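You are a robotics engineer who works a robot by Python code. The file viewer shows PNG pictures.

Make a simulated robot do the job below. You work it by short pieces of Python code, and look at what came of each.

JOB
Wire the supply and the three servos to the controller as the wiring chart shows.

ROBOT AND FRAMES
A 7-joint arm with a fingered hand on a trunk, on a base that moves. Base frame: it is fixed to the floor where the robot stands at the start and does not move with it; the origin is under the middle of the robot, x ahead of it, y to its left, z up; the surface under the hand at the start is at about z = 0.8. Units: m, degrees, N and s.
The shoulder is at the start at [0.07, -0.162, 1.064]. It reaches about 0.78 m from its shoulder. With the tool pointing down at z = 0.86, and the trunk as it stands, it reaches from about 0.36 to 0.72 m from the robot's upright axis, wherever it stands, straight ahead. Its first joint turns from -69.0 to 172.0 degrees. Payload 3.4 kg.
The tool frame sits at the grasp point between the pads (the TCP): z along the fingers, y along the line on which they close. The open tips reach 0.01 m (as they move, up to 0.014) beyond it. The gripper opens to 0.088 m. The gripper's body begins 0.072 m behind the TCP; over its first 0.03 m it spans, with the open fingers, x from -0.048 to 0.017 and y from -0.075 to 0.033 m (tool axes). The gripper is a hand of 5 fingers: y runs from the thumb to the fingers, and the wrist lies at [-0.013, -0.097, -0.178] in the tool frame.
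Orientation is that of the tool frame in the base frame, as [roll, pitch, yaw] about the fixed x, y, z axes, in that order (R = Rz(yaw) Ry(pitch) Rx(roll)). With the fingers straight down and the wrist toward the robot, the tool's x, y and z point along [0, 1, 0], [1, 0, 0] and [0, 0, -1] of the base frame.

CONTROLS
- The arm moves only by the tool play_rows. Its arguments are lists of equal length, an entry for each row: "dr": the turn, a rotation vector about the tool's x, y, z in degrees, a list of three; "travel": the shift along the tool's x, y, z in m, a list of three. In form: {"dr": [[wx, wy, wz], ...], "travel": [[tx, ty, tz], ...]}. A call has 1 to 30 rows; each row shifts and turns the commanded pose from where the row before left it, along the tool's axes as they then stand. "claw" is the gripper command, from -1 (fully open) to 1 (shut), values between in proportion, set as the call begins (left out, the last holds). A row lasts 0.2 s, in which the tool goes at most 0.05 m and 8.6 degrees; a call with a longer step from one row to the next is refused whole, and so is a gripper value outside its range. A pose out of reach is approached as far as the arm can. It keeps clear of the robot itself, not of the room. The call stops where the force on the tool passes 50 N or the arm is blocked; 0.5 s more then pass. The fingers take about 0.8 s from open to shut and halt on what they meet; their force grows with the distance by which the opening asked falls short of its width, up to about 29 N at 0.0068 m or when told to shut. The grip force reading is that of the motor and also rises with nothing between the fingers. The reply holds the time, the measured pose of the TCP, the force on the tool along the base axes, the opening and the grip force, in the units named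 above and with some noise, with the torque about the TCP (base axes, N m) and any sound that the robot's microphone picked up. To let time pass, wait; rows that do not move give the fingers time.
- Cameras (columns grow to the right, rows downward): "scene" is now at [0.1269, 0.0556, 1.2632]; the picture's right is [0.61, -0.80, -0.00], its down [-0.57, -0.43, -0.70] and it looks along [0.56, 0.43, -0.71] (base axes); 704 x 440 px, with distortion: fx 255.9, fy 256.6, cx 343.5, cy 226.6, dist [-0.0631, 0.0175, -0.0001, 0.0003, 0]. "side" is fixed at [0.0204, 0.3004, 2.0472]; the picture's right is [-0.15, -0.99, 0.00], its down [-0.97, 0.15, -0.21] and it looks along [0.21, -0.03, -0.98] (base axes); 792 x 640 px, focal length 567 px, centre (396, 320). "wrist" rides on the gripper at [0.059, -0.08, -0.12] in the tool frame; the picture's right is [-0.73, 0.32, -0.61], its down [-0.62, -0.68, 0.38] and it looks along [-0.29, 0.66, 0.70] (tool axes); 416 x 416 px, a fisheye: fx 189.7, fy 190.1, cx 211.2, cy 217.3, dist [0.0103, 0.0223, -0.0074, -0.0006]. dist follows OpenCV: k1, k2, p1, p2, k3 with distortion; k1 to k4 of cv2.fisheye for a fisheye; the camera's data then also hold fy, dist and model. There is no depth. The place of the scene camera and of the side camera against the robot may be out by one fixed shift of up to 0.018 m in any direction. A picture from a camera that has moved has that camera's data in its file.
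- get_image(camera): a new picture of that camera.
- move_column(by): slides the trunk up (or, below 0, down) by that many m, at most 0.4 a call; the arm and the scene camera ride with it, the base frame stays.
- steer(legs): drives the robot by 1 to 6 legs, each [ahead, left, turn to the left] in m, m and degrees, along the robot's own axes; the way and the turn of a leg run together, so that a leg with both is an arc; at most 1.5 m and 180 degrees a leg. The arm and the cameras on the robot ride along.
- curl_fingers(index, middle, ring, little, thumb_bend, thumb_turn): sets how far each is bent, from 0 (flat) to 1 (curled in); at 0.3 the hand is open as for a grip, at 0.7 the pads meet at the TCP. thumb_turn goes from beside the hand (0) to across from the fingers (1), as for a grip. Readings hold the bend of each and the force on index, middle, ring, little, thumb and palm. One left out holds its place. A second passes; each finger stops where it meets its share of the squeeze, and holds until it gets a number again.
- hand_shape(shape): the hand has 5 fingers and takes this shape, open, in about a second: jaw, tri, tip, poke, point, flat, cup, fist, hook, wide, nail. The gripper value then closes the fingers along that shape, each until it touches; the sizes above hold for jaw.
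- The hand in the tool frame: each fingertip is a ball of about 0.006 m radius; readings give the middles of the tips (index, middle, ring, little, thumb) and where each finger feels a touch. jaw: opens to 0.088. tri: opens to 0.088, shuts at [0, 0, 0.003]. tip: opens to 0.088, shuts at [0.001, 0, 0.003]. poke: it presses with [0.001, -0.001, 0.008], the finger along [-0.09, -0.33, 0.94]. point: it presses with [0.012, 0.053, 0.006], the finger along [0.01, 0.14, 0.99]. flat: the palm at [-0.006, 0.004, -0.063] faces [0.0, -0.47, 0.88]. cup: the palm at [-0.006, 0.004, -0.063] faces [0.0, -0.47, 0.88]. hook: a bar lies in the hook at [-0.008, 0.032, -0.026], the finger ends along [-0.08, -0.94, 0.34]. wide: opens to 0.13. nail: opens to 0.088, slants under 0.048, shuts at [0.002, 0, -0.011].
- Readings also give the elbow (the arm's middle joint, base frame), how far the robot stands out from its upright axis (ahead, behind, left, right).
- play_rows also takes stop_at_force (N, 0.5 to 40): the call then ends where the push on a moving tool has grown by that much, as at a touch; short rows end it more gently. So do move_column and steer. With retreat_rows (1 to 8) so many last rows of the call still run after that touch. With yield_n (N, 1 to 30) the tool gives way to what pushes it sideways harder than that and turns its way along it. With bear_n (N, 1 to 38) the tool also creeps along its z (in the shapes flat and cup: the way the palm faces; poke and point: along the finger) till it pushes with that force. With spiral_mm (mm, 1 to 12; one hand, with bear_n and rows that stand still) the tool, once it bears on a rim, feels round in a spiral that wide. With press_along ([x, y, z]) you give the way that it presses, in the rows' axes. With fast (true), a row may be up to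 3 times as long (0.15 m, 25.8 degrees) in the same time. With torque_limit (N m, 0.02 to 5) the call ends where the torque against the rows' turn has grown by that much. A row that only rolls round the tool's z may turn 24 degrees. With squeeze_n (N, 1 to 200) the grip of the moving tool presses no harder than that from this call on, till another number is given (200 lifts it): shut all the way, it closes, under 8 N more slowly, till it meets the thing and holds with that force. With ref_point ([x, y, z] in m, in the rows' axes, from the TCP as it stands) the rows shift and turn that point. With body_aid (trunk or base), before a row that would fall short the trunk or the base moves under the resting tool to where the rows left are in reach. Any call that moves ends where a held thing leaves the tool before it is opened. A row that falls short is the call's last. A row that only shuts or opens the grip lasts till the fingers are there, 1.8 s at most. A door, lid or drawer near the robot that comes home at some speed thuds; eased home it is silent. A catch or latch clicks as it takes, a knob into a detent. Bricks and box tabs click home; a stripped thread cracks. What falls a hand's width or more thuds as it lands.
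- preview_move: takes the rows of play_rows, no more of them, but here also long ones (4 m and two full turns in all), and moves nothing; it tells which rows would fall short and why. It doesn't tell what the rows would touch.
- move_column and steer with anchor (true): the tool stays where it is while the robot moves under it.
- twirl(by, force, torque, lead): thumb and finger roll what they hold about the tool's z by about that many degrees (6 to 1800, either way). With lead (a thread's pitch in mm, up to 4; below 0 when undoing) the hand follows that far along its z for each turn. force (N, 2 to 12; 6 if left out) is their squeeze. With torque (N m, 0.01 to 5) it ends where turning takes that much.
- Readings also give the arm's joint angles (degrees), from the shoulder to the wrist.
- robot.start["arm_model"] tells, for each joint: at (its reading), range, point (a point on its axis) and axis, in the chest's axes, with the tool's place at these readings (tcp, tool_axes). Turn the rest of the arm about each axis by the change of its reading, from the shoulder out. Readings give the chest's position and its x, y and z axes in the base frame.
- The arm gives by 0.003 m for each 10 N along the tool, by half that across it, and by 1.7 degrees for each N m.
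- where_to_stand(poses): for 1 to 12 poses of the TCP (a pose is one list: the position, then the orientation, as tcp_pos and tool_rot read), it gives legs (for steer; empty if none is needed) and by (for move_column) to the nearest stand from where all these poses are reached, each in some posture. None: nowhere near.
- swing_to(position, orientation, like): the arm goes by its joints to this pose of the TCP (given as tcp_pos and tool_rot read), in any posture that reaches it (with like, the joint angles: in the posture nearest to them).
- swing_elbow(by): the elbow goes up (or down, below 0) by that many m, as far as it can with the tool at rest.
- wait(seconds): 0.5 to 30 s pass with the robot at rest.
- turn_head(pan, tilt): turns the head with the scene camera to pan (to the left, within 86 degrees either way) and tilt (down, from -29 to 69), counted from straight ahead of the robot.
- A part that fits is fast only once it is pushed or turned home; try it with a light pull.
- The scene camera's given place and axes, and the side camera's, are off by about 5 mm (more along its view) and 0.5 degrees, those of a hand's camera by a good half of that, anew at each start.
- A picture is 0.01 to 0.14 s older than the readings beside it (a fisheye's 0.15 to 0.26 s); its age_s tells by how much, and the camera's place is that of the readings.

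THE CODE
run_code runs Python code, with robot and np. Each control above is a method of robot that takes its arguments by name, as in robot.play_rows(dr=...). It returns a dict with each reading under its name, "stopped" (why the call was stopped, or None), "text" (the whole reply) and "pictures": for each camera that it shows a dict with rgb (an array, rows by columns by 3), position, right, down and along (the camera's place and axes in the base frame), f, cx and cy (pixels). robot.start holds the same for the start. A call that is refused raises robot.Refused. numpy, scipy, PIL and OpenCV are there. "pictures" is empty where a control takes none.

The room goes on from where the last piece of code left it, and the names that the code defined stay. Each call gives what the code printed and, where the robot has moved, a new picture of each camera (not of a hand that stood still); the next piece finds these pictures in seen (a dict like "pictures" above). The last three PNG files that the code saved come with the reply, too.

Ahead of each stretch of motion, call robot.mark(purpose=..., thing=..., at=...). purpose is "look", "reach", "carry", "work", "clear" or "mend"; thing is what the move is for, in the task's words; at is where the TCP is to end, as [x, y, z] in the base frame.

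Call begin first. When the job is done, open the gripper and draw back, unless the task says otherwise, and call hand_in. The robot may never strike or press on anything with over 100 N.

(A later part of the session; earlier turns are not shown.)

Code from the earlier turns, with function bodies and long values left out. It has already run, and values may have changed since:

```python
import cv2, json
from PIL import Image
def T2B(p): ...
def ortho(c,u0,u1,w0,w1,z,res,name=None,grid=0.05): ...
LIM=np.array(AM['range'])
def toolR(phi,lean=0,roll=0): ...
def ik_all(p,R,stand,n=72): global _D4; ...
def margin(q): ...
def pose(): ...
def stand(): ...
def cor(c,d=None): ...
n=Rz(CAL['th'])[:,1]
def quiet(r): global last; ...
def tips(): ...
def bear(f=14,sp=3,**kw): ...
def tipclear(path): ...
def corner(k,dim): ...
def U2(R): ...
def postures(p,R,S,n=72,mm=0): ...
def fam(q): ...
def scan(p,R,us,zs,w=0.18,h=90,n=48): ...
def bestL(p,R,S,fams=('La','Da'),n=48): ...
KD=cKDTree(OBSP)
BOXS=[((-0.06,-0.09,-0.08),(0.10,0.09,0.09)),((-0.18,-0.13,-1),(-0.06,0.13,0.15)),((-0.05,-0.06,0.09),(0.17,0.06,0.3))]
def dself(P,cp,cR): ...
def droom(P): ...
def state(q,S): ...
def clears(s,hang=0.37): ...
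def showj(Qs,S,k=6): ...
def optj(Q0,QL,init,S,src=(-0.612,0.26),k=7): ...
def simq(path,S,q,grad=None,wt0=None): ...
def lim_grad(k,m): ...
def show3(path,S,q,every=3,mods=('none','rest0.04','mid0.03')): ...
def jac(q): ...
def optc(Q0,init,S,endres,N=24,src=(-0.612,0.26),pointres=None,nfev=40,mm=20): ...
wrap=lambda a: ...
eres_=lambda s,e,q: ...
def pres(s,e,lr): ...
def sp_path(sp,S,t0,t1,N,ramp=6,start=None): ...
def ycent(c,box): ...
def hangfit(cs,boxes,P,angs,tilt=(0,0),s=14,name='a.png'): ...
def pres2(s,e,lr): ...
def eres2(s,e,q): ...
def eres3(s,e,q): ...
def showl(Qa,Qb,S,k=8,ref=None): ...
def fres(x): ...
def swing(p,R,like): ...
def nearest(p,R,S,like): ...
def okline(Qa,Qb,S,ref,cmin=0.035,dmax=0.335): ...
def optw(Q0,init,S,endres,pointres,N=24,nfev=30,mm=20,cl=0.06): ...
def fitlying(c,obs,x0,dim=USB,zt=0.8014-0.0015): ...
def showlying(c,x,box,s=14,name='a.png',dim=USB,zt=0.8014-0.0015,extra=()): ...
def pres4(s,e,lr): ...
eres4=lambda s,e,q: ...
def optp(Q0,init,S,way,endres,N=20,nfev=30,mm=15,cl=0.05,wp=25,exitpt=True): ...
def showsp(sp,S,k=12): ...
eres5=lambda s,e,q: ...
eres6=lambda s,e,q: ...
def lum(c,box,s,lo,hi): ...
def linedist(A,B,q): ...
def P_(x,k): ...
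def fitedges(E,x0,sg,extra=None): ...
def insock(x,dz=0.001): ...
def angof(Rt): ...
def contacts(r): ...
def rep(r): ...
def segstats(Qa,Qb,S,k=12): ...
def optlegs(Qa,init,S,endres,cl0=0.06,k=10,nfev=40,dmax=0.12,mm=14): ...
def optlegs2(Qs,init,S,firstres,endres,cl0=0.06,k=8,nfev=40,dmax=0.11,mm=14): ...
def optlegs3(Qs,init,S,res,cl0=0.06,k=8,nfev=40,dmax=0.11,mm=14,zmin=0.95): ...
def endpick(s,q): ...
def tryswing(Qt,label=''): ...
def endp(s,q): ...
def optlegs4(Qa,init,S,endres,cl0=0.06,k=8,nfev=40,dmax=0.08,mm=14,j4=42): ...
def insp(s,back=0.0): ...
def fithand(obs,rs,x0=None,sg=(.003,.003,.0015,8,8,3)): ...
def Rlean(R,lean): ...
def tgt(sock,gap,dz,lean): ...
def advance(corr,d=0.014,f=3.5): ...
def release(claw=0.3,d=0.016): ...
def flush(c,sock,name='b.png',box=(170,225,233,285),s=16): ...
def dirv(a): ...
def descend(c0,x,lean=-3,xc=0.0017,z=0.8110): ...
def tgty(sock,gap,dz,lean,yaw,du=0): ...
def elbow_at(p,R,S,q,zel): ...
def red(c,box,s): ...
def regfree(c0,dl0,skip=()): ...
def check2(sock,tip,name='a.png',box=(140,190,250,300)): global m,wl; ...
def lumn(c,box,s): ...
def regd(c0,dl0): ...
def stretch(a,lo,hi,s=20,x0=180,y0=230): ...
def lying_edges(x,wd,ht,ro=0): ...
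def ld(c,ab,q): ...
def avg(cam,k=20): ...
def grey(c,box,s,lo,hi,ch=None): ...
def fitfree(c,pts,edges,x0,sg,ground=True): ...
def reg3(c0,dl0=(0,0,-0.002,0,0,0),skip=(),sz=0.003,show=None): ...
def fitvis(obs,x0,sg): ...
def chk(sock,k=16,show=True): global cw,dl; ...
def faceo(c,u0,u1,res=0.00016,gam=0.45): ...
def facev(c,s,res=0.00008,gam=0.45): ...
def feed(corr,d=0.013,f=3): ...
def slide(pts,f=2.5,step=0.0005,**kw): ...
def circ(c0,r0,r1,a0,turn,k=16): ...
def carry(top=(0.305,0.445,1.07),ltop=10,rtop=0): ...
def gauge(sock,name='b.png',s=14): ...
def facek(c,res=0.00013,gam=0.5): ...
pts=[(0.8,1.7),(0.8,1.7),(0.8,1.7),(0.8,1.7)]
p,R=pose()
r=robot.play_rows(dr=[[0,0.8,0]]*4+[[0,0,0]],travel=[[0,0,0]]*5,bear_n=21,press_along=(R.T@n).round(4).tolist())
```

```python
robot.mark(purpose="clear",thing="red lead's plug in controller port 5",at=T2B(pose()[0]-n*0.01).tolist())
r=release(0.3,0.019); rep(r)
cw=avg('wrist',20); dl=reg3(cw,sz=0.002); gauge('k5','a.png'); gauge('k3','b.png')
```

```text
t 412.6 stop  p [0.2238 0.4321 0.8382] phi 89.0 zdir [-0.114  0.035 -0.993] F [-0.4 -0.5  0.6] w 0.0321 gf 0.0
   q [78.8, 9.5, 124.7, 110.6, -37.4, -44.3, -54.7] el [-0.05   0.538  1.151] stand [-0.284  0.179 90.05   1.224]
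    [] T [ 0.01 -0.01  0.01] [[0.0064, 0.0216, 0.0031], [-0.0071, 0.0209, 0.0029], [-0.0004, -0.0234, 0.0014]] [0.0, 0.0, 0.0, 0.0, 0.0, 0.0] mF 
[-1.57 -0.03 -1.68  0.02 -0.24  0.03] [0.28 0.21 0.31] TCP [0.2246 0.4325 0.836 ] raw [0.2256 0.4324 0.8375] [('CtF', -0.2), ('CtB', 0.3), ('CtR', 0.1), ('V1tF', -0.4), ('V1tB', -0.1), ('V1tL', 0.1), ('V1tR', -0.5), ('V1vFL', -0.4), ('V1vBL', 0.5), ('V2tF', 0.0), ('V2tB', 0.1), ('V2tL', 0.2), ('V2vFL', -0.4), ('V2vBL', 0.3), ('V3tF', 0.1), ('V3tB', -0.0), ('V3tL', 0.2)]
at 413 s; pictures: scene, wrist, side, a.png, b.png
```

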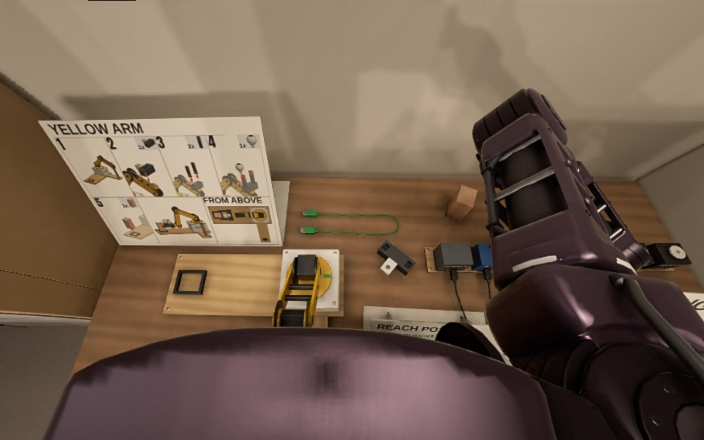

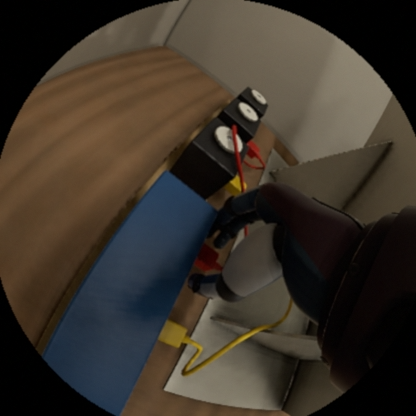

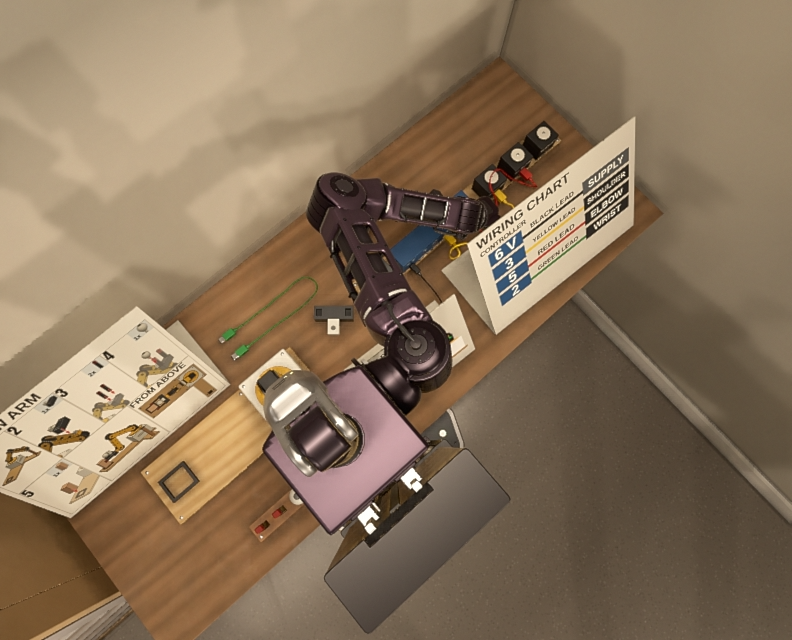

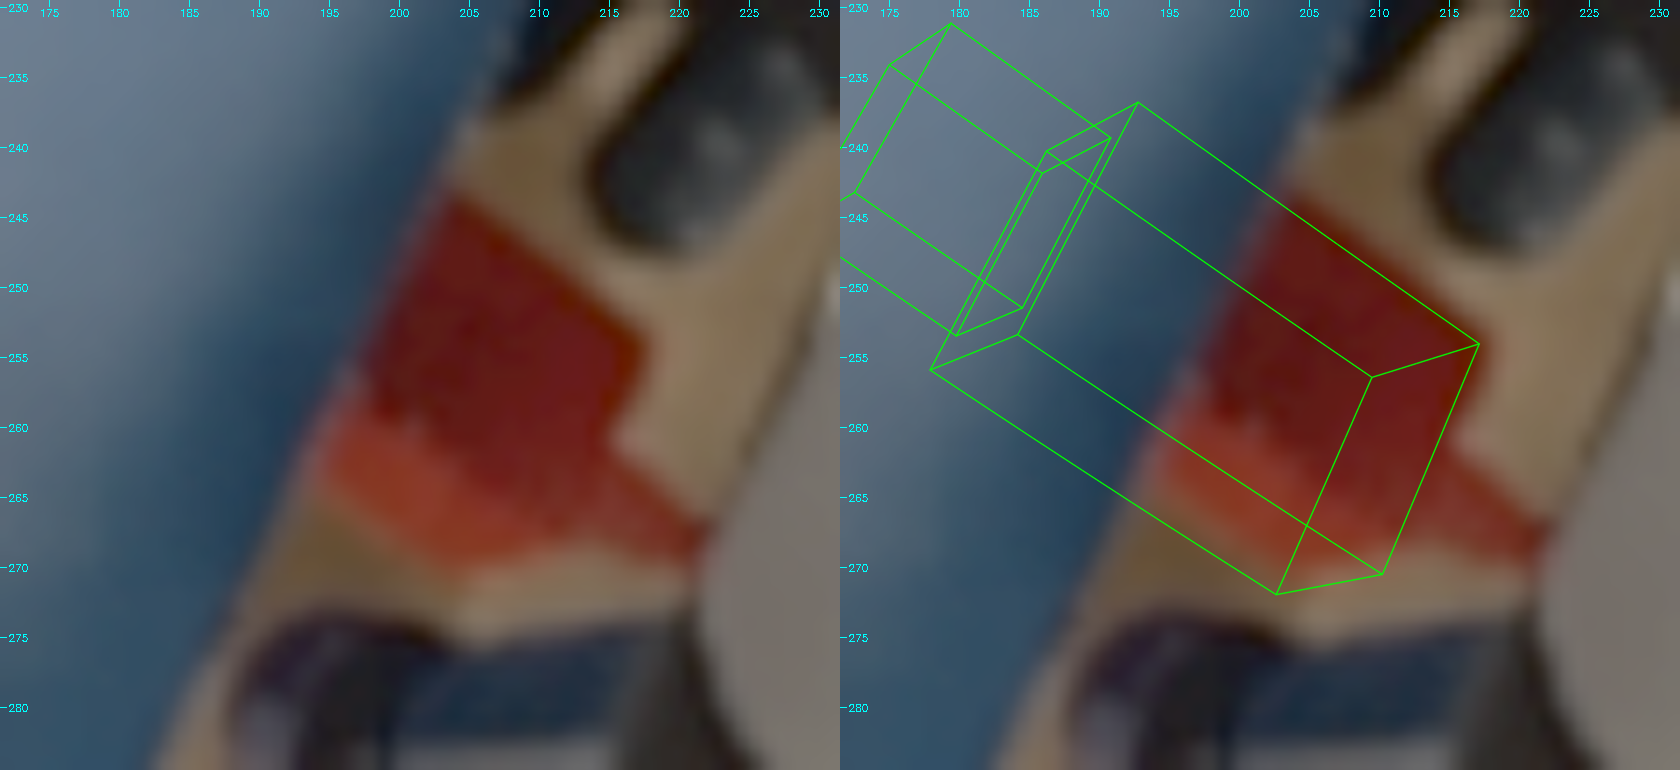

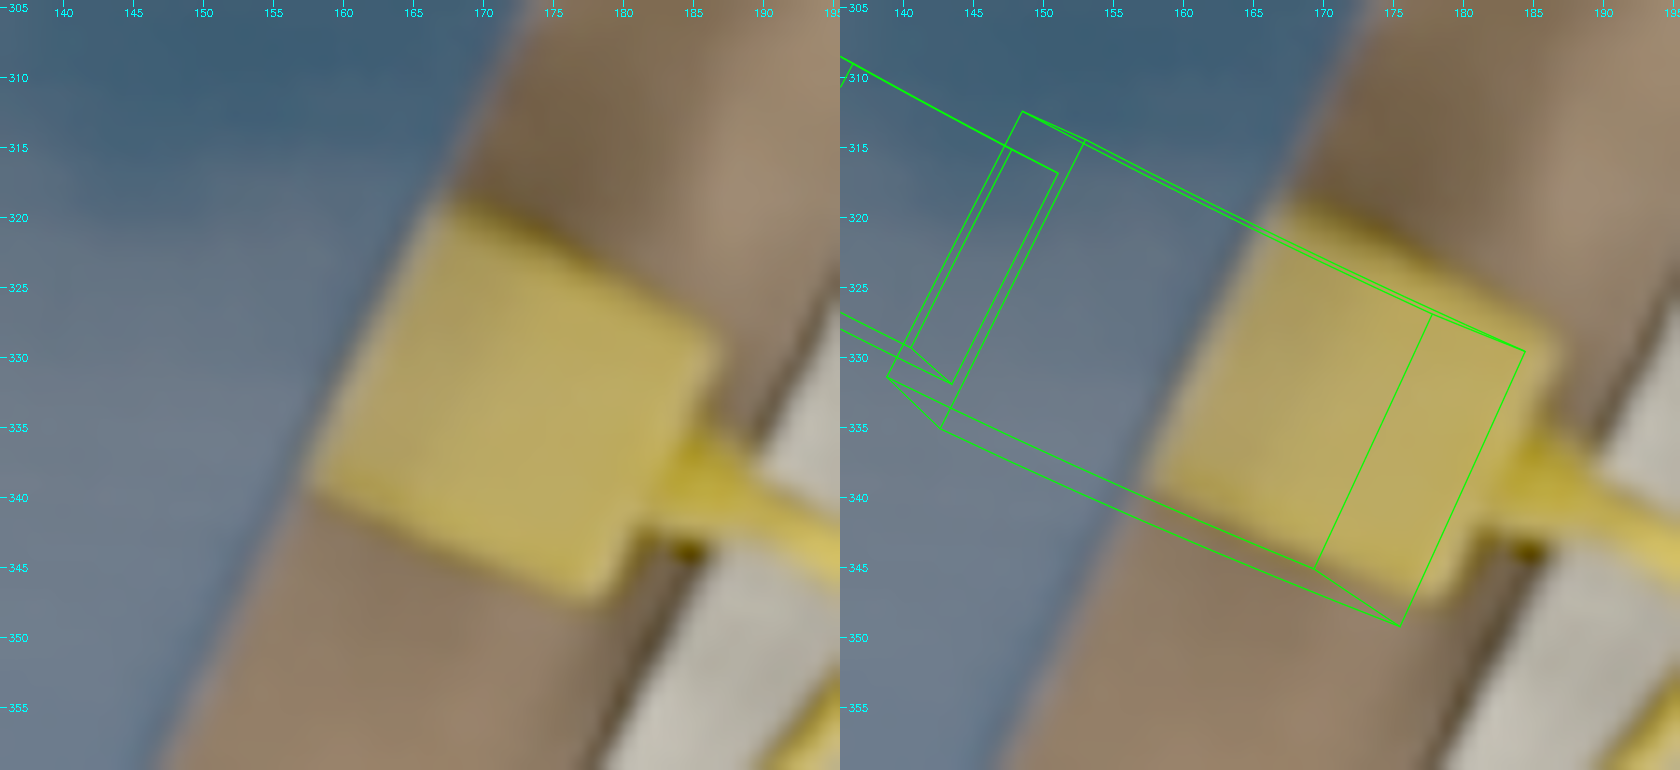

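```python
print(BOXS, KD.data.shape)
cd=avg('side',8); cs=avg('scene',8); cdc=cor(cd); csc=cor(cs)
im=ortho(cdc,-0.75,0.6,0.15,0.78,0.805,0.0007)
Pd=KD.data
im2=np.zeros_like(im)
for x_ in Pd[np.argsort(Pd[:,2])]:
    cv2.circle(im2,(int((x_[0]+0.75)/0.0007),int((0.78-x_[1])/0.0007)),3,tuple(int(v_) for v_ in cv2.applyColorMap(np.uint8([[np.clip((x_[2]-0.8)/0.4,0,1)*255]]),cv2.COLORMAP_JET)[0,0][::-1]),-1)
Image.fromarray(np.vstack([im,im2])).save('a.png')
```

```text
[((-0.06, -0.09, -0.08), (0.1, 0.09, 0.09)), ((-0.18, -0.13, -1), (-0.06, 0.13, 0.15)), ((-0.05, -0.06, 0.09), (0.17, 0.06, 0.3))] (1910, 3)
at 413 s; pictures: a.png
```

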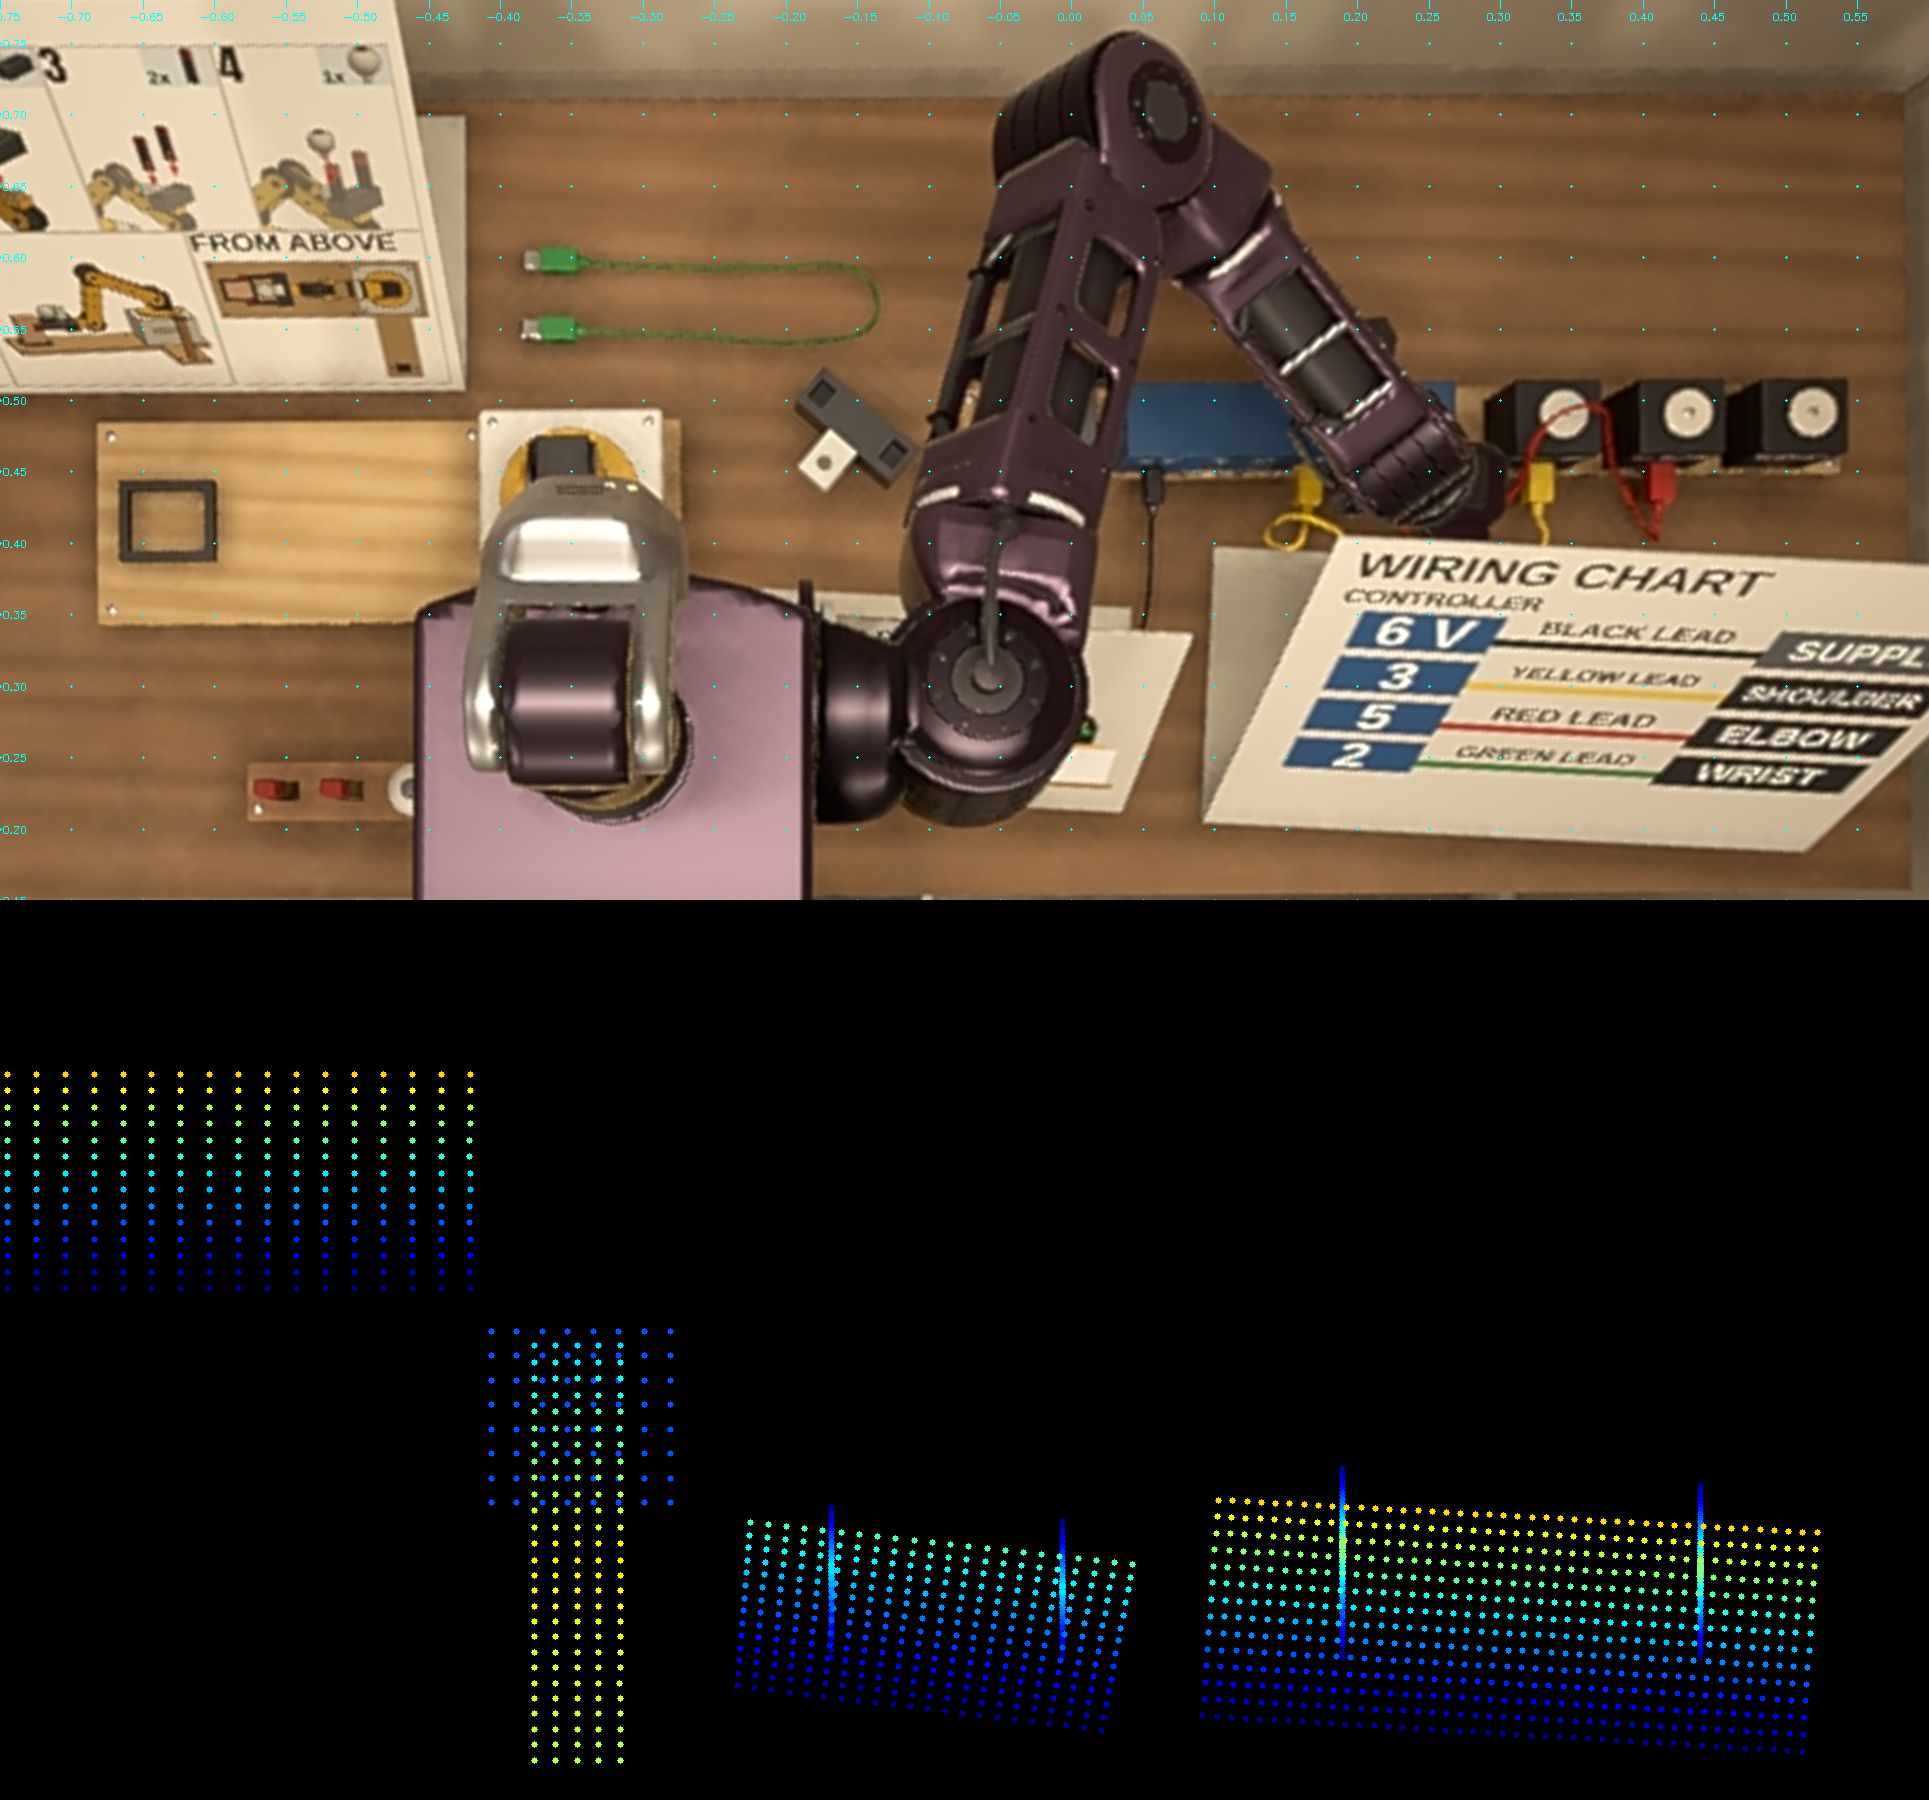

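```python
g1=np.array([-0.358,0.598,0.812])
for ro in (0,8):
  print('roll',ro)
  for su in (-0.50,-0.42,-0.34,-0.28):
    for sz in (1.25,1.35,1.44):
        S_=(su,0.178,90,sz); best={}
        for s_0 in ik_all(g1,toolR(179,-2,ro),S_,48):
            mg=margin(s_0['q'])
            if mg<0: continue
            c_2=clears(state(s_0['q'],S_)); sc_=min(c_2[0]/0.02,c_2[1]/0.03,mg/15,1.2)+0.002*mg; f_=fam(s_0['q'])
            if f_ not in best or sc_>best[f_][0]: best[f_]=(sc_,mg,c_2[0],c_2[1],s_0['q'],s_0['el'])
        for f_,b_ in best.items():
            if b_[0]>0.3: print(su,sz,f_,'m %.0f room %.3f self %.3f'%b_[1:4],b_[4].round(),b_[5].round(2))
```

```text
roll 0
-0.5 1.25 Ra m 21 room 0.015 self 0.187 [  66.   46. -119.  113.    7.  -60.  108.] [-0.13  0.45  1.14]
-0.5 1.35 Ra m 33 room 0.015 self 0.156 [ 18.  38. -64.  91.  -2. -48.  73.] [-0.17  0.34  1.11]
-0.5 1.44 Da m 41 room 0.015 self 0.123 [  7.  18. -38.  63.  -9. -28.  52.] [-0.26  0.31  1.15]
-0.5 1.44 La m 4 room 0.015 self 0.084 [  51.  -19.  142.   63.    7.  -41. -142.] [-0.42  0.47  1.24]
-0.5 1.44 Ra m 50 room 0.015 self 0.135 [ 19.  27. -69.  63. -14. -31.  85.] [-0.22  0.35  1.17]
-0.42 1.25 Ra m 13 room 0.015 self 0.167 [  73.   28. -128.  111.   13.  -68.  121.] [-0.13  0.51  1.15]
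-0.42 1.35 Ra m 24 room 0.015 self 0.138 [ 24.  28. -73.  89.  -5. -57.  80.] [-0.14  0.37  1.09]
-0.42 1.44 Db m 5 room 0.012 self 0.100 [   6.    5.  -31.   60.  159.   31. -131.] [-0.25  0.3   1.14]
-0.42 1.44 Da m 33 room 0.015 self 0.107 [ 10.  10. -45.  60. -20. -34.  63.] [-0.22  0.32  1.14]
-0.42 1.44 Ra m 41 room 0.015 self 0.118 [ 26.  18. -82.  60. -14. -40.  95.] [-0.19  0.38  1.17]
-0.34 1.25 Ra m 11 room 0.015 self 0.145 [  76.   11. -132.  104.   23.  -70.  129.] [-0.14  0.54  1.16]
-0.34 1.25 Rb m 8 room 0.015 self 0.143 [  80.    7. -138.  104. -156.   68.  -44.] [-0.16  0.55  1.18]
-0.34 1.35 Ra m 19 room 0.015 self 0.122 [  55.   11. -122.   82.   10.  -62.  119.] [-0.14  0.49  1.16]
-0.34 1.44 Rb m 13 room 0.015 self 0.086 [  13.   -1.  -48.   50.  151.   37. -109.] [-0.2   0.34  1.14]
-0.34 1.44 Ra m 28 room 0.015 self 0.095 [ 29.   5. -90.  50. -11. -44. 100.] [-0.18  0.4   1.17]
-0.34 1.44 Db m 18 room 0.015 self 0.081 [  10.   -5.  -34.   50.  146.   33. -119.] [-0.22  0.32  1.14]
-0.34 1.44 Da m 20 room 0.015 self 0.084 [ 11.  -3. -41.  50. -32. -35.  66.] [-0.21  0.33  1.14]
-0.28 1.25 Rb m 12 room 0.015 self 0.129 [  79.   -3. -135.   96. -149.   68.  -46.] [-0.16  0.55  1.17]
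-0.28 1.25 Ra m 12 room 0.015 self 0.129 [  79.   -3. -135.   96.   31.  -68.  134.] [-0.16  0.55  1.17]
-0.28 1.35 Ra m 19 room 0.015 self 0.105 [  56.   -1. -127.   73.   17.  -62.  122.] [-0.15  0.5   1.17]
-0.28 1.35 Rb m 8 room 0.015 self 0.104 [  62.   -6. -139.   73. -156.   58.  -47.] [-0.17  0.51  1.19]
-0.28 1.44 Db m 10 room 0.015 self 0.068 [  17.  -13.  -44.   34.  139.   34. -101.] [-0.21  0.36  1.16]
-0.28 1.44 Da m 10 room 0.015 self 0.068 [ 17. -13. -44.  34. -41. -34.  79.] [-0.21  0.36  1.16]
-0.28 1.44 Rb m 13 room 0.015 self 0.070 [ 20. -10. -58.  34. 148.  37. -95.] [-0.2   0.37  1.16]
-0.28 1.44 Ra m 15 room 0.015 self 0.074 [ 30.  -8. -93.  34. -10. -41. 102.] [-0.19  0.4   1.18]
roll 8
-0.5 1.25 Rb m 6 room 0.027 self 0.185 [  54.   49.  -98.  110. -158.   60.  -93.] [-0.13  0.43  1.12]
-0.5 1.25 Ra m 26 room 0.027 self 0.188 [  70.   45. -119.  110.   21.  -55.  101.] [-0.14  0.46  1.16]
-0.5 1.35 Ra m 34 room 0.027 self 0.165 [  47.   39. -104.   89.   13.  -47.   94.] [-0.17  0.43  1.17]
-0.5 1.35 Da m 26 room 0.018 self 0.142 [  9.  29. -40.  89.  10. -55.  44.] [-0.21  0.31  1.08]
-0.5 1.44 Da m 42 room 0.027 self 0.122 [ 11.  19. -39.  61.   5. -35.  41.] [-0.26  0.33  1.15]
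-0.5 1.44 Ra m 49 room 0.027 self 0.139 [ 35.  28. -96.  61.   6. -32.  92.] [-0.22  0.41  1.2 ]
-0.42 1.25 Ra m 19 room 0.027 self 0.169 [  76.   28. -128.  108.   25.  -60.  115.] [-0.14  0.52  1.17]
-0.42 1.25 Rb m 10 room 0.027 self 0.167 [  81.   24. -135.  108. -154.   58.  -58.] [-0.15  0.53  1.18]
-0.42 1.35 Ra m 28 room 0.027 self 0.147 [  55.   26. -115.   87.   15.  -53.  106.] [-0.15  0.48  1.17]
-0.42 1.35 Da m 20 room 0.021 self 0.121 [ 11.  18. -44.  87.   1. -61.  48.] [-0.18  0.32  1.06]
-0.42 1.44 Ra m 41 room 0.027 self 0.119 [ 33.  18. -91.  58.   6. -39.  89.] [-0.19  0.41  1.19]
-0.42 1.44 Da m 31 room 0.027 self 0.103 [ 12.   8. -39.  58.  -6. -39.  46.] [-0.23  0.33  1.14]
-0.34 1.25 Rb m 16 room 0.027 self 0.148 [  75.   14. -125.  101. -148.   65.  -62.] [-0.13  0.54  1.16]
-0.34 1.25 Ra m 16 room 0.027 self 0.148 [  75.   14. -125.  101.   32.  -65.  118.] [-0.13  0.54  1.16]
-0.34 1.35 Ra m 25 room 0.027 self 0.125 [  58.   11. -122.   80.   22.  -56.  113.] [-0.15  0.5   1.17]
-0.34 1.35 Da m 18 room 0.020 self 0.097 [ 12.   5. -45.  80.  -8. -63.  50.] [-0.17  0.33  1.05]
-0.34 1.35 Rb m 10 room 0.027 self 0.124 [  65.    5. -135.   80. -154.   52.  -55.] [-0.17  0.52  1.2 ]
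-0.34 1.44 Ra m 28 room 0.027 self 0.096 [ 33.   5. -91.  48.   5. -42.  89.] [-0.18  0.42  1.18]
-0.34 1.44 Db m 10 room 0.027 self 0.072 [  10.  -13.  -14.   48.  153.   35. -145.] [-0.26  0.33  1.15]
-0.34 1.44 Da m 20 room 0.027 self 0.083 [ 15.  -3. -42.  48. -16. -40.  55.] [-0.21  0.35  1.15]
-0.34 1.44 Rb m 7 room 0.027 self 0.095 [  48.   -1. -134.   48. -157.   37.  -61.] [-0.21  0.46  1.22]
-0.28 1.25 Rb m 18 room 0.027 self 0.133 [  78.    1. -129.   93. -141.   63.  -57.] [-0.14  0.55  1.17]
-0.28 1.25 Ra m 18 room 0.027 self 0.133 [  78.    1. -129.   93.   39.  -63.  123.] [-0.14  0.55  1.17]
-0.28 1.35 Ra m 24 room 0.027 self 0.107 [  56.    1. -120.   71.   26.  -57.  111.] [-0.14  0.5   1.17]
-0.28 1.35 Db m 7 room 0.015 self 0.071 [   7.  -13.  -30.   71.  157.   59. -141.] [-0.2   0.31  1.06]
-0.28 1.35 Da m 17 room 0.023 self 0.078 [ 12.  -6. -42.  71. -16. -62.  49.] [-0.17  0.33  1.06]
-0.28 1.35 Rb m 14 room 0.027 self 0.108 [  63.   -4. -133.   71. -148.   53.  -59.] [-0.16  0.51  1.19]
-0.28 1.44 Db m 8 room 0.027 self 0.066 [  20.  -15.  -37.   31.  151.   35. -118.] [-0.22  0.37  1.17]
-0.28 1.44 Da m 10 room 0.027 self 0.068 [ 21. -13. -44.  31. -24. -36.  65.] [-0.21  0.37  1.17]
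-0.28 1.44 Rb m 11 room 0.027 self 0.075 [  42.  -12. -128.   31. -150.   35.  -74.] [-0.21  0.43  1.21]
-0.28 1.44 Ra m 14 room 0.027 self 0.074 [ 33.  -9. -93.  31.   7. -39.  89.] [-0.2   0.41  1.19]
at 413 s; pictures: none, as the robot has not moved
```

```python
def swv(p,R,S_,k=36):
    out=[s_ for s_ in ik_all(np.array(p,float),R,S_,k) if s_['q'][5]<0 and s_['q'][1]<100 and s_['q'][1]>-60 and s_['q'][0]>-66]
    out.sort(key=lambda s_:-s_['q'][2])
    for s_ in out:
        c_2=clears(state(s_['q'],S_))
        if abs(s_['q'][2])<150: print('   ',s_['q'].round(),s_['el'].round(2),'m %.0f room %.3f self %.3f'%(margin(s_['q']),c_2[0],c_2[1]))
for p_,ph in (((0.22,0.50,1.12),100),((0.15,0.55,1.0),140)):
    print(p_,ph); swv(p_,toolR(ph,0,0),(-0.283,0.178,90,1.44),24)
```

```text
(0.22, 0.5, 1.12) 100
    [ 112.   22.  141.  113.   -1.  -24. -128.] [0.01 0.52 1.53] m 6 room 0.135 self 0.157
    [104.  13. 134. 113. -21. -27. -97.] [-0.03  0.54  1.49] m 13 room 0.135 self 0.145
    [ 95.   6. 126. 113. -35. -33. -74.] [-0.07  0.55  1.45] m 21 room 0.129 self 0.141
    [ 85.  -0. 116. 113. -42. -42. -57.] [-0.1   0.55  1.4 ] m 23 room 0.127 self 0.145
    [ 75.  -4. 106. 113. -44. -51. -43.] [-0.12  0.54  1.35] m 19 room 0.135 self 0.137
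    [ 63.  -7.  96. 113. -44. -60. -32.] [-0.13  0.52  1.3 ] m 16 room 0.135 self 0.121
    [ 52.  -7.  85. 113. -42. -69. -21.] [-0.13  0.49  1.25] m 12 room 0.135 self 0.109
    [ 40.  -4.  74. 113. -38. -78. -10.] [-0.12  0.45  1.21] m 3 room 0.135 self 0.103
    [-61.  83.  34. 113.  38. -77. 113.] [0.19 0.24 1.41] m 4 room 0.135 self 0.220
    [ -2.  96. -36. 113.  42. -69. 124.] [0.19 0.27 1.46] m 12 room 0.135 self 0.231
    [ 119.   97. -146.  113.   38.  -77.  113.] [0.19 0.24 1.41] m 1 room 0.134 self 0.220
(0.15, 0.55, 1.0) 140
    [  79.    6.  138.  101.  -16.  -53. -113.] [-0.07  0.54  1.36] m 9 room 0.107 self 0.150
    [ 71.  -2. 128. 101. -16. -57. -99.] [-0.11  0.54  1.32] m 19 room 0.107 self 0.133
    [ 62.  -7. 117. 101. -15. -60. -85.] [-0.14  0.52  1.28] m 16 room 0.107 self 0.115
    [ 52. -11. 104. 101. -13. -63. -71.] [-0.16  0.49  1.24] m 12 room 0.107 self 0.100
    [ 41. -13.  92. 101. -10. -66. -57.] [-0.16  0.45  1.21] m 10 room 0.107 self 0.089
    [ 30. -12.  79. 101.  -7. -68. -44.] [-0.16  0.41  1.18] m 11 room 0.107 self 0.085
    [ 20.  -9.  66. 101.  -4. -69. -31.] [-0.14  0.36  1.15] m 12 room 0.103 self 0.087
    [ 11.  -3.  55. 101.  -0. -69. -18.] [-0.12  0.32  1.14] m 12 room 0.092 self 0.097
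    [  3.   4.  44. 101.   4. -69.  -4.] [-0.08  0.28  1.13] m 12 room 0.083 self 0.109
    [ -4.  12.  35. 101.   7. -68.   9.] [-0.04  0.25  1.14] m 13 room 0.075 self 0.101
    [-10.  21.  26. 101.  10. -66.  22.] [-0.    0.22  1.16] m 15 room 0.070 self 0.107
    [-14.  31.  17. 101.  13. -63.  36.] [0.04 0.21 1.18] m 18 room 0.075 self 0.124
    [-17.  41.   8. 101.  15. -60.  49.] [0.08 0.21 1.21] m 21 room 0.083 self 0.148
    [-18.  52.  -2. 101.  16. -57.  64.] [0.12 0.22 1.25] m 24 room 0.093 self 0.172
    [-15.  63. -15. 101.  16. -53.  78.] [0.15 0.24 1.29] m 28 room 0.104 self 0.196
    [ -3.  72. -37. 101.  15. -50.  93.] [0.17 0.26 1.33] m 31 room 0.107 self 0.217
    [ 34.  78. -83. 101.  13. -47. 109.] [0.17 0.3  1.37] m 34 room 0.107 self 0.222
    [  77.   74. -135.  101.   10.  -45.  126.] [0.17 0.34 1.4 ] m 12 room 0.107 self 0.221
at 413 s; pictures: none, as the robot has not moved
```

```python
import inspect
from PIL import Image
cs=avg('side',4); cc=avg('scene',4)
Image.fromarray(np.clip(cs['rgb'],0,255).astype(np.uint8)).resize((1584,1280),Image.LANCZOS).save('side_now.png')
Image.fromarray(np.clip(cc['rgb'],0,255).astype(np.uint8)).resize((1408,880),Image.LANCZOS).save('scene_now.png')
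print(pose(),stand(),last['joint angles'])
print(LIM)
```

```text
(array([0.2238, 0.4321, 0.8382]), array([[ 0.0174,  0.9933, -0.1143],
       [ 0.9993, -0.0135,  0.0349],
       [ 0.0332, -0.1149, -0.9928]])) (np.float64(-0.28440436689367227), np.float64(0.17872821851014303), np.float64(90.05034774582934), np.float64(1.2245)) [78.8, 9.5, 124.7, 110.6, -37.4, -44.3, -54.7]
[[ -66.  170.]
 [ -23.  147.]
 [-147.  147.]
 [   2.  144.]
 [-164.  164.]
 [ -81.   81.]
 [-172.  172.]]
at 413 s; pictures: side_now.png, scene_now.png
```

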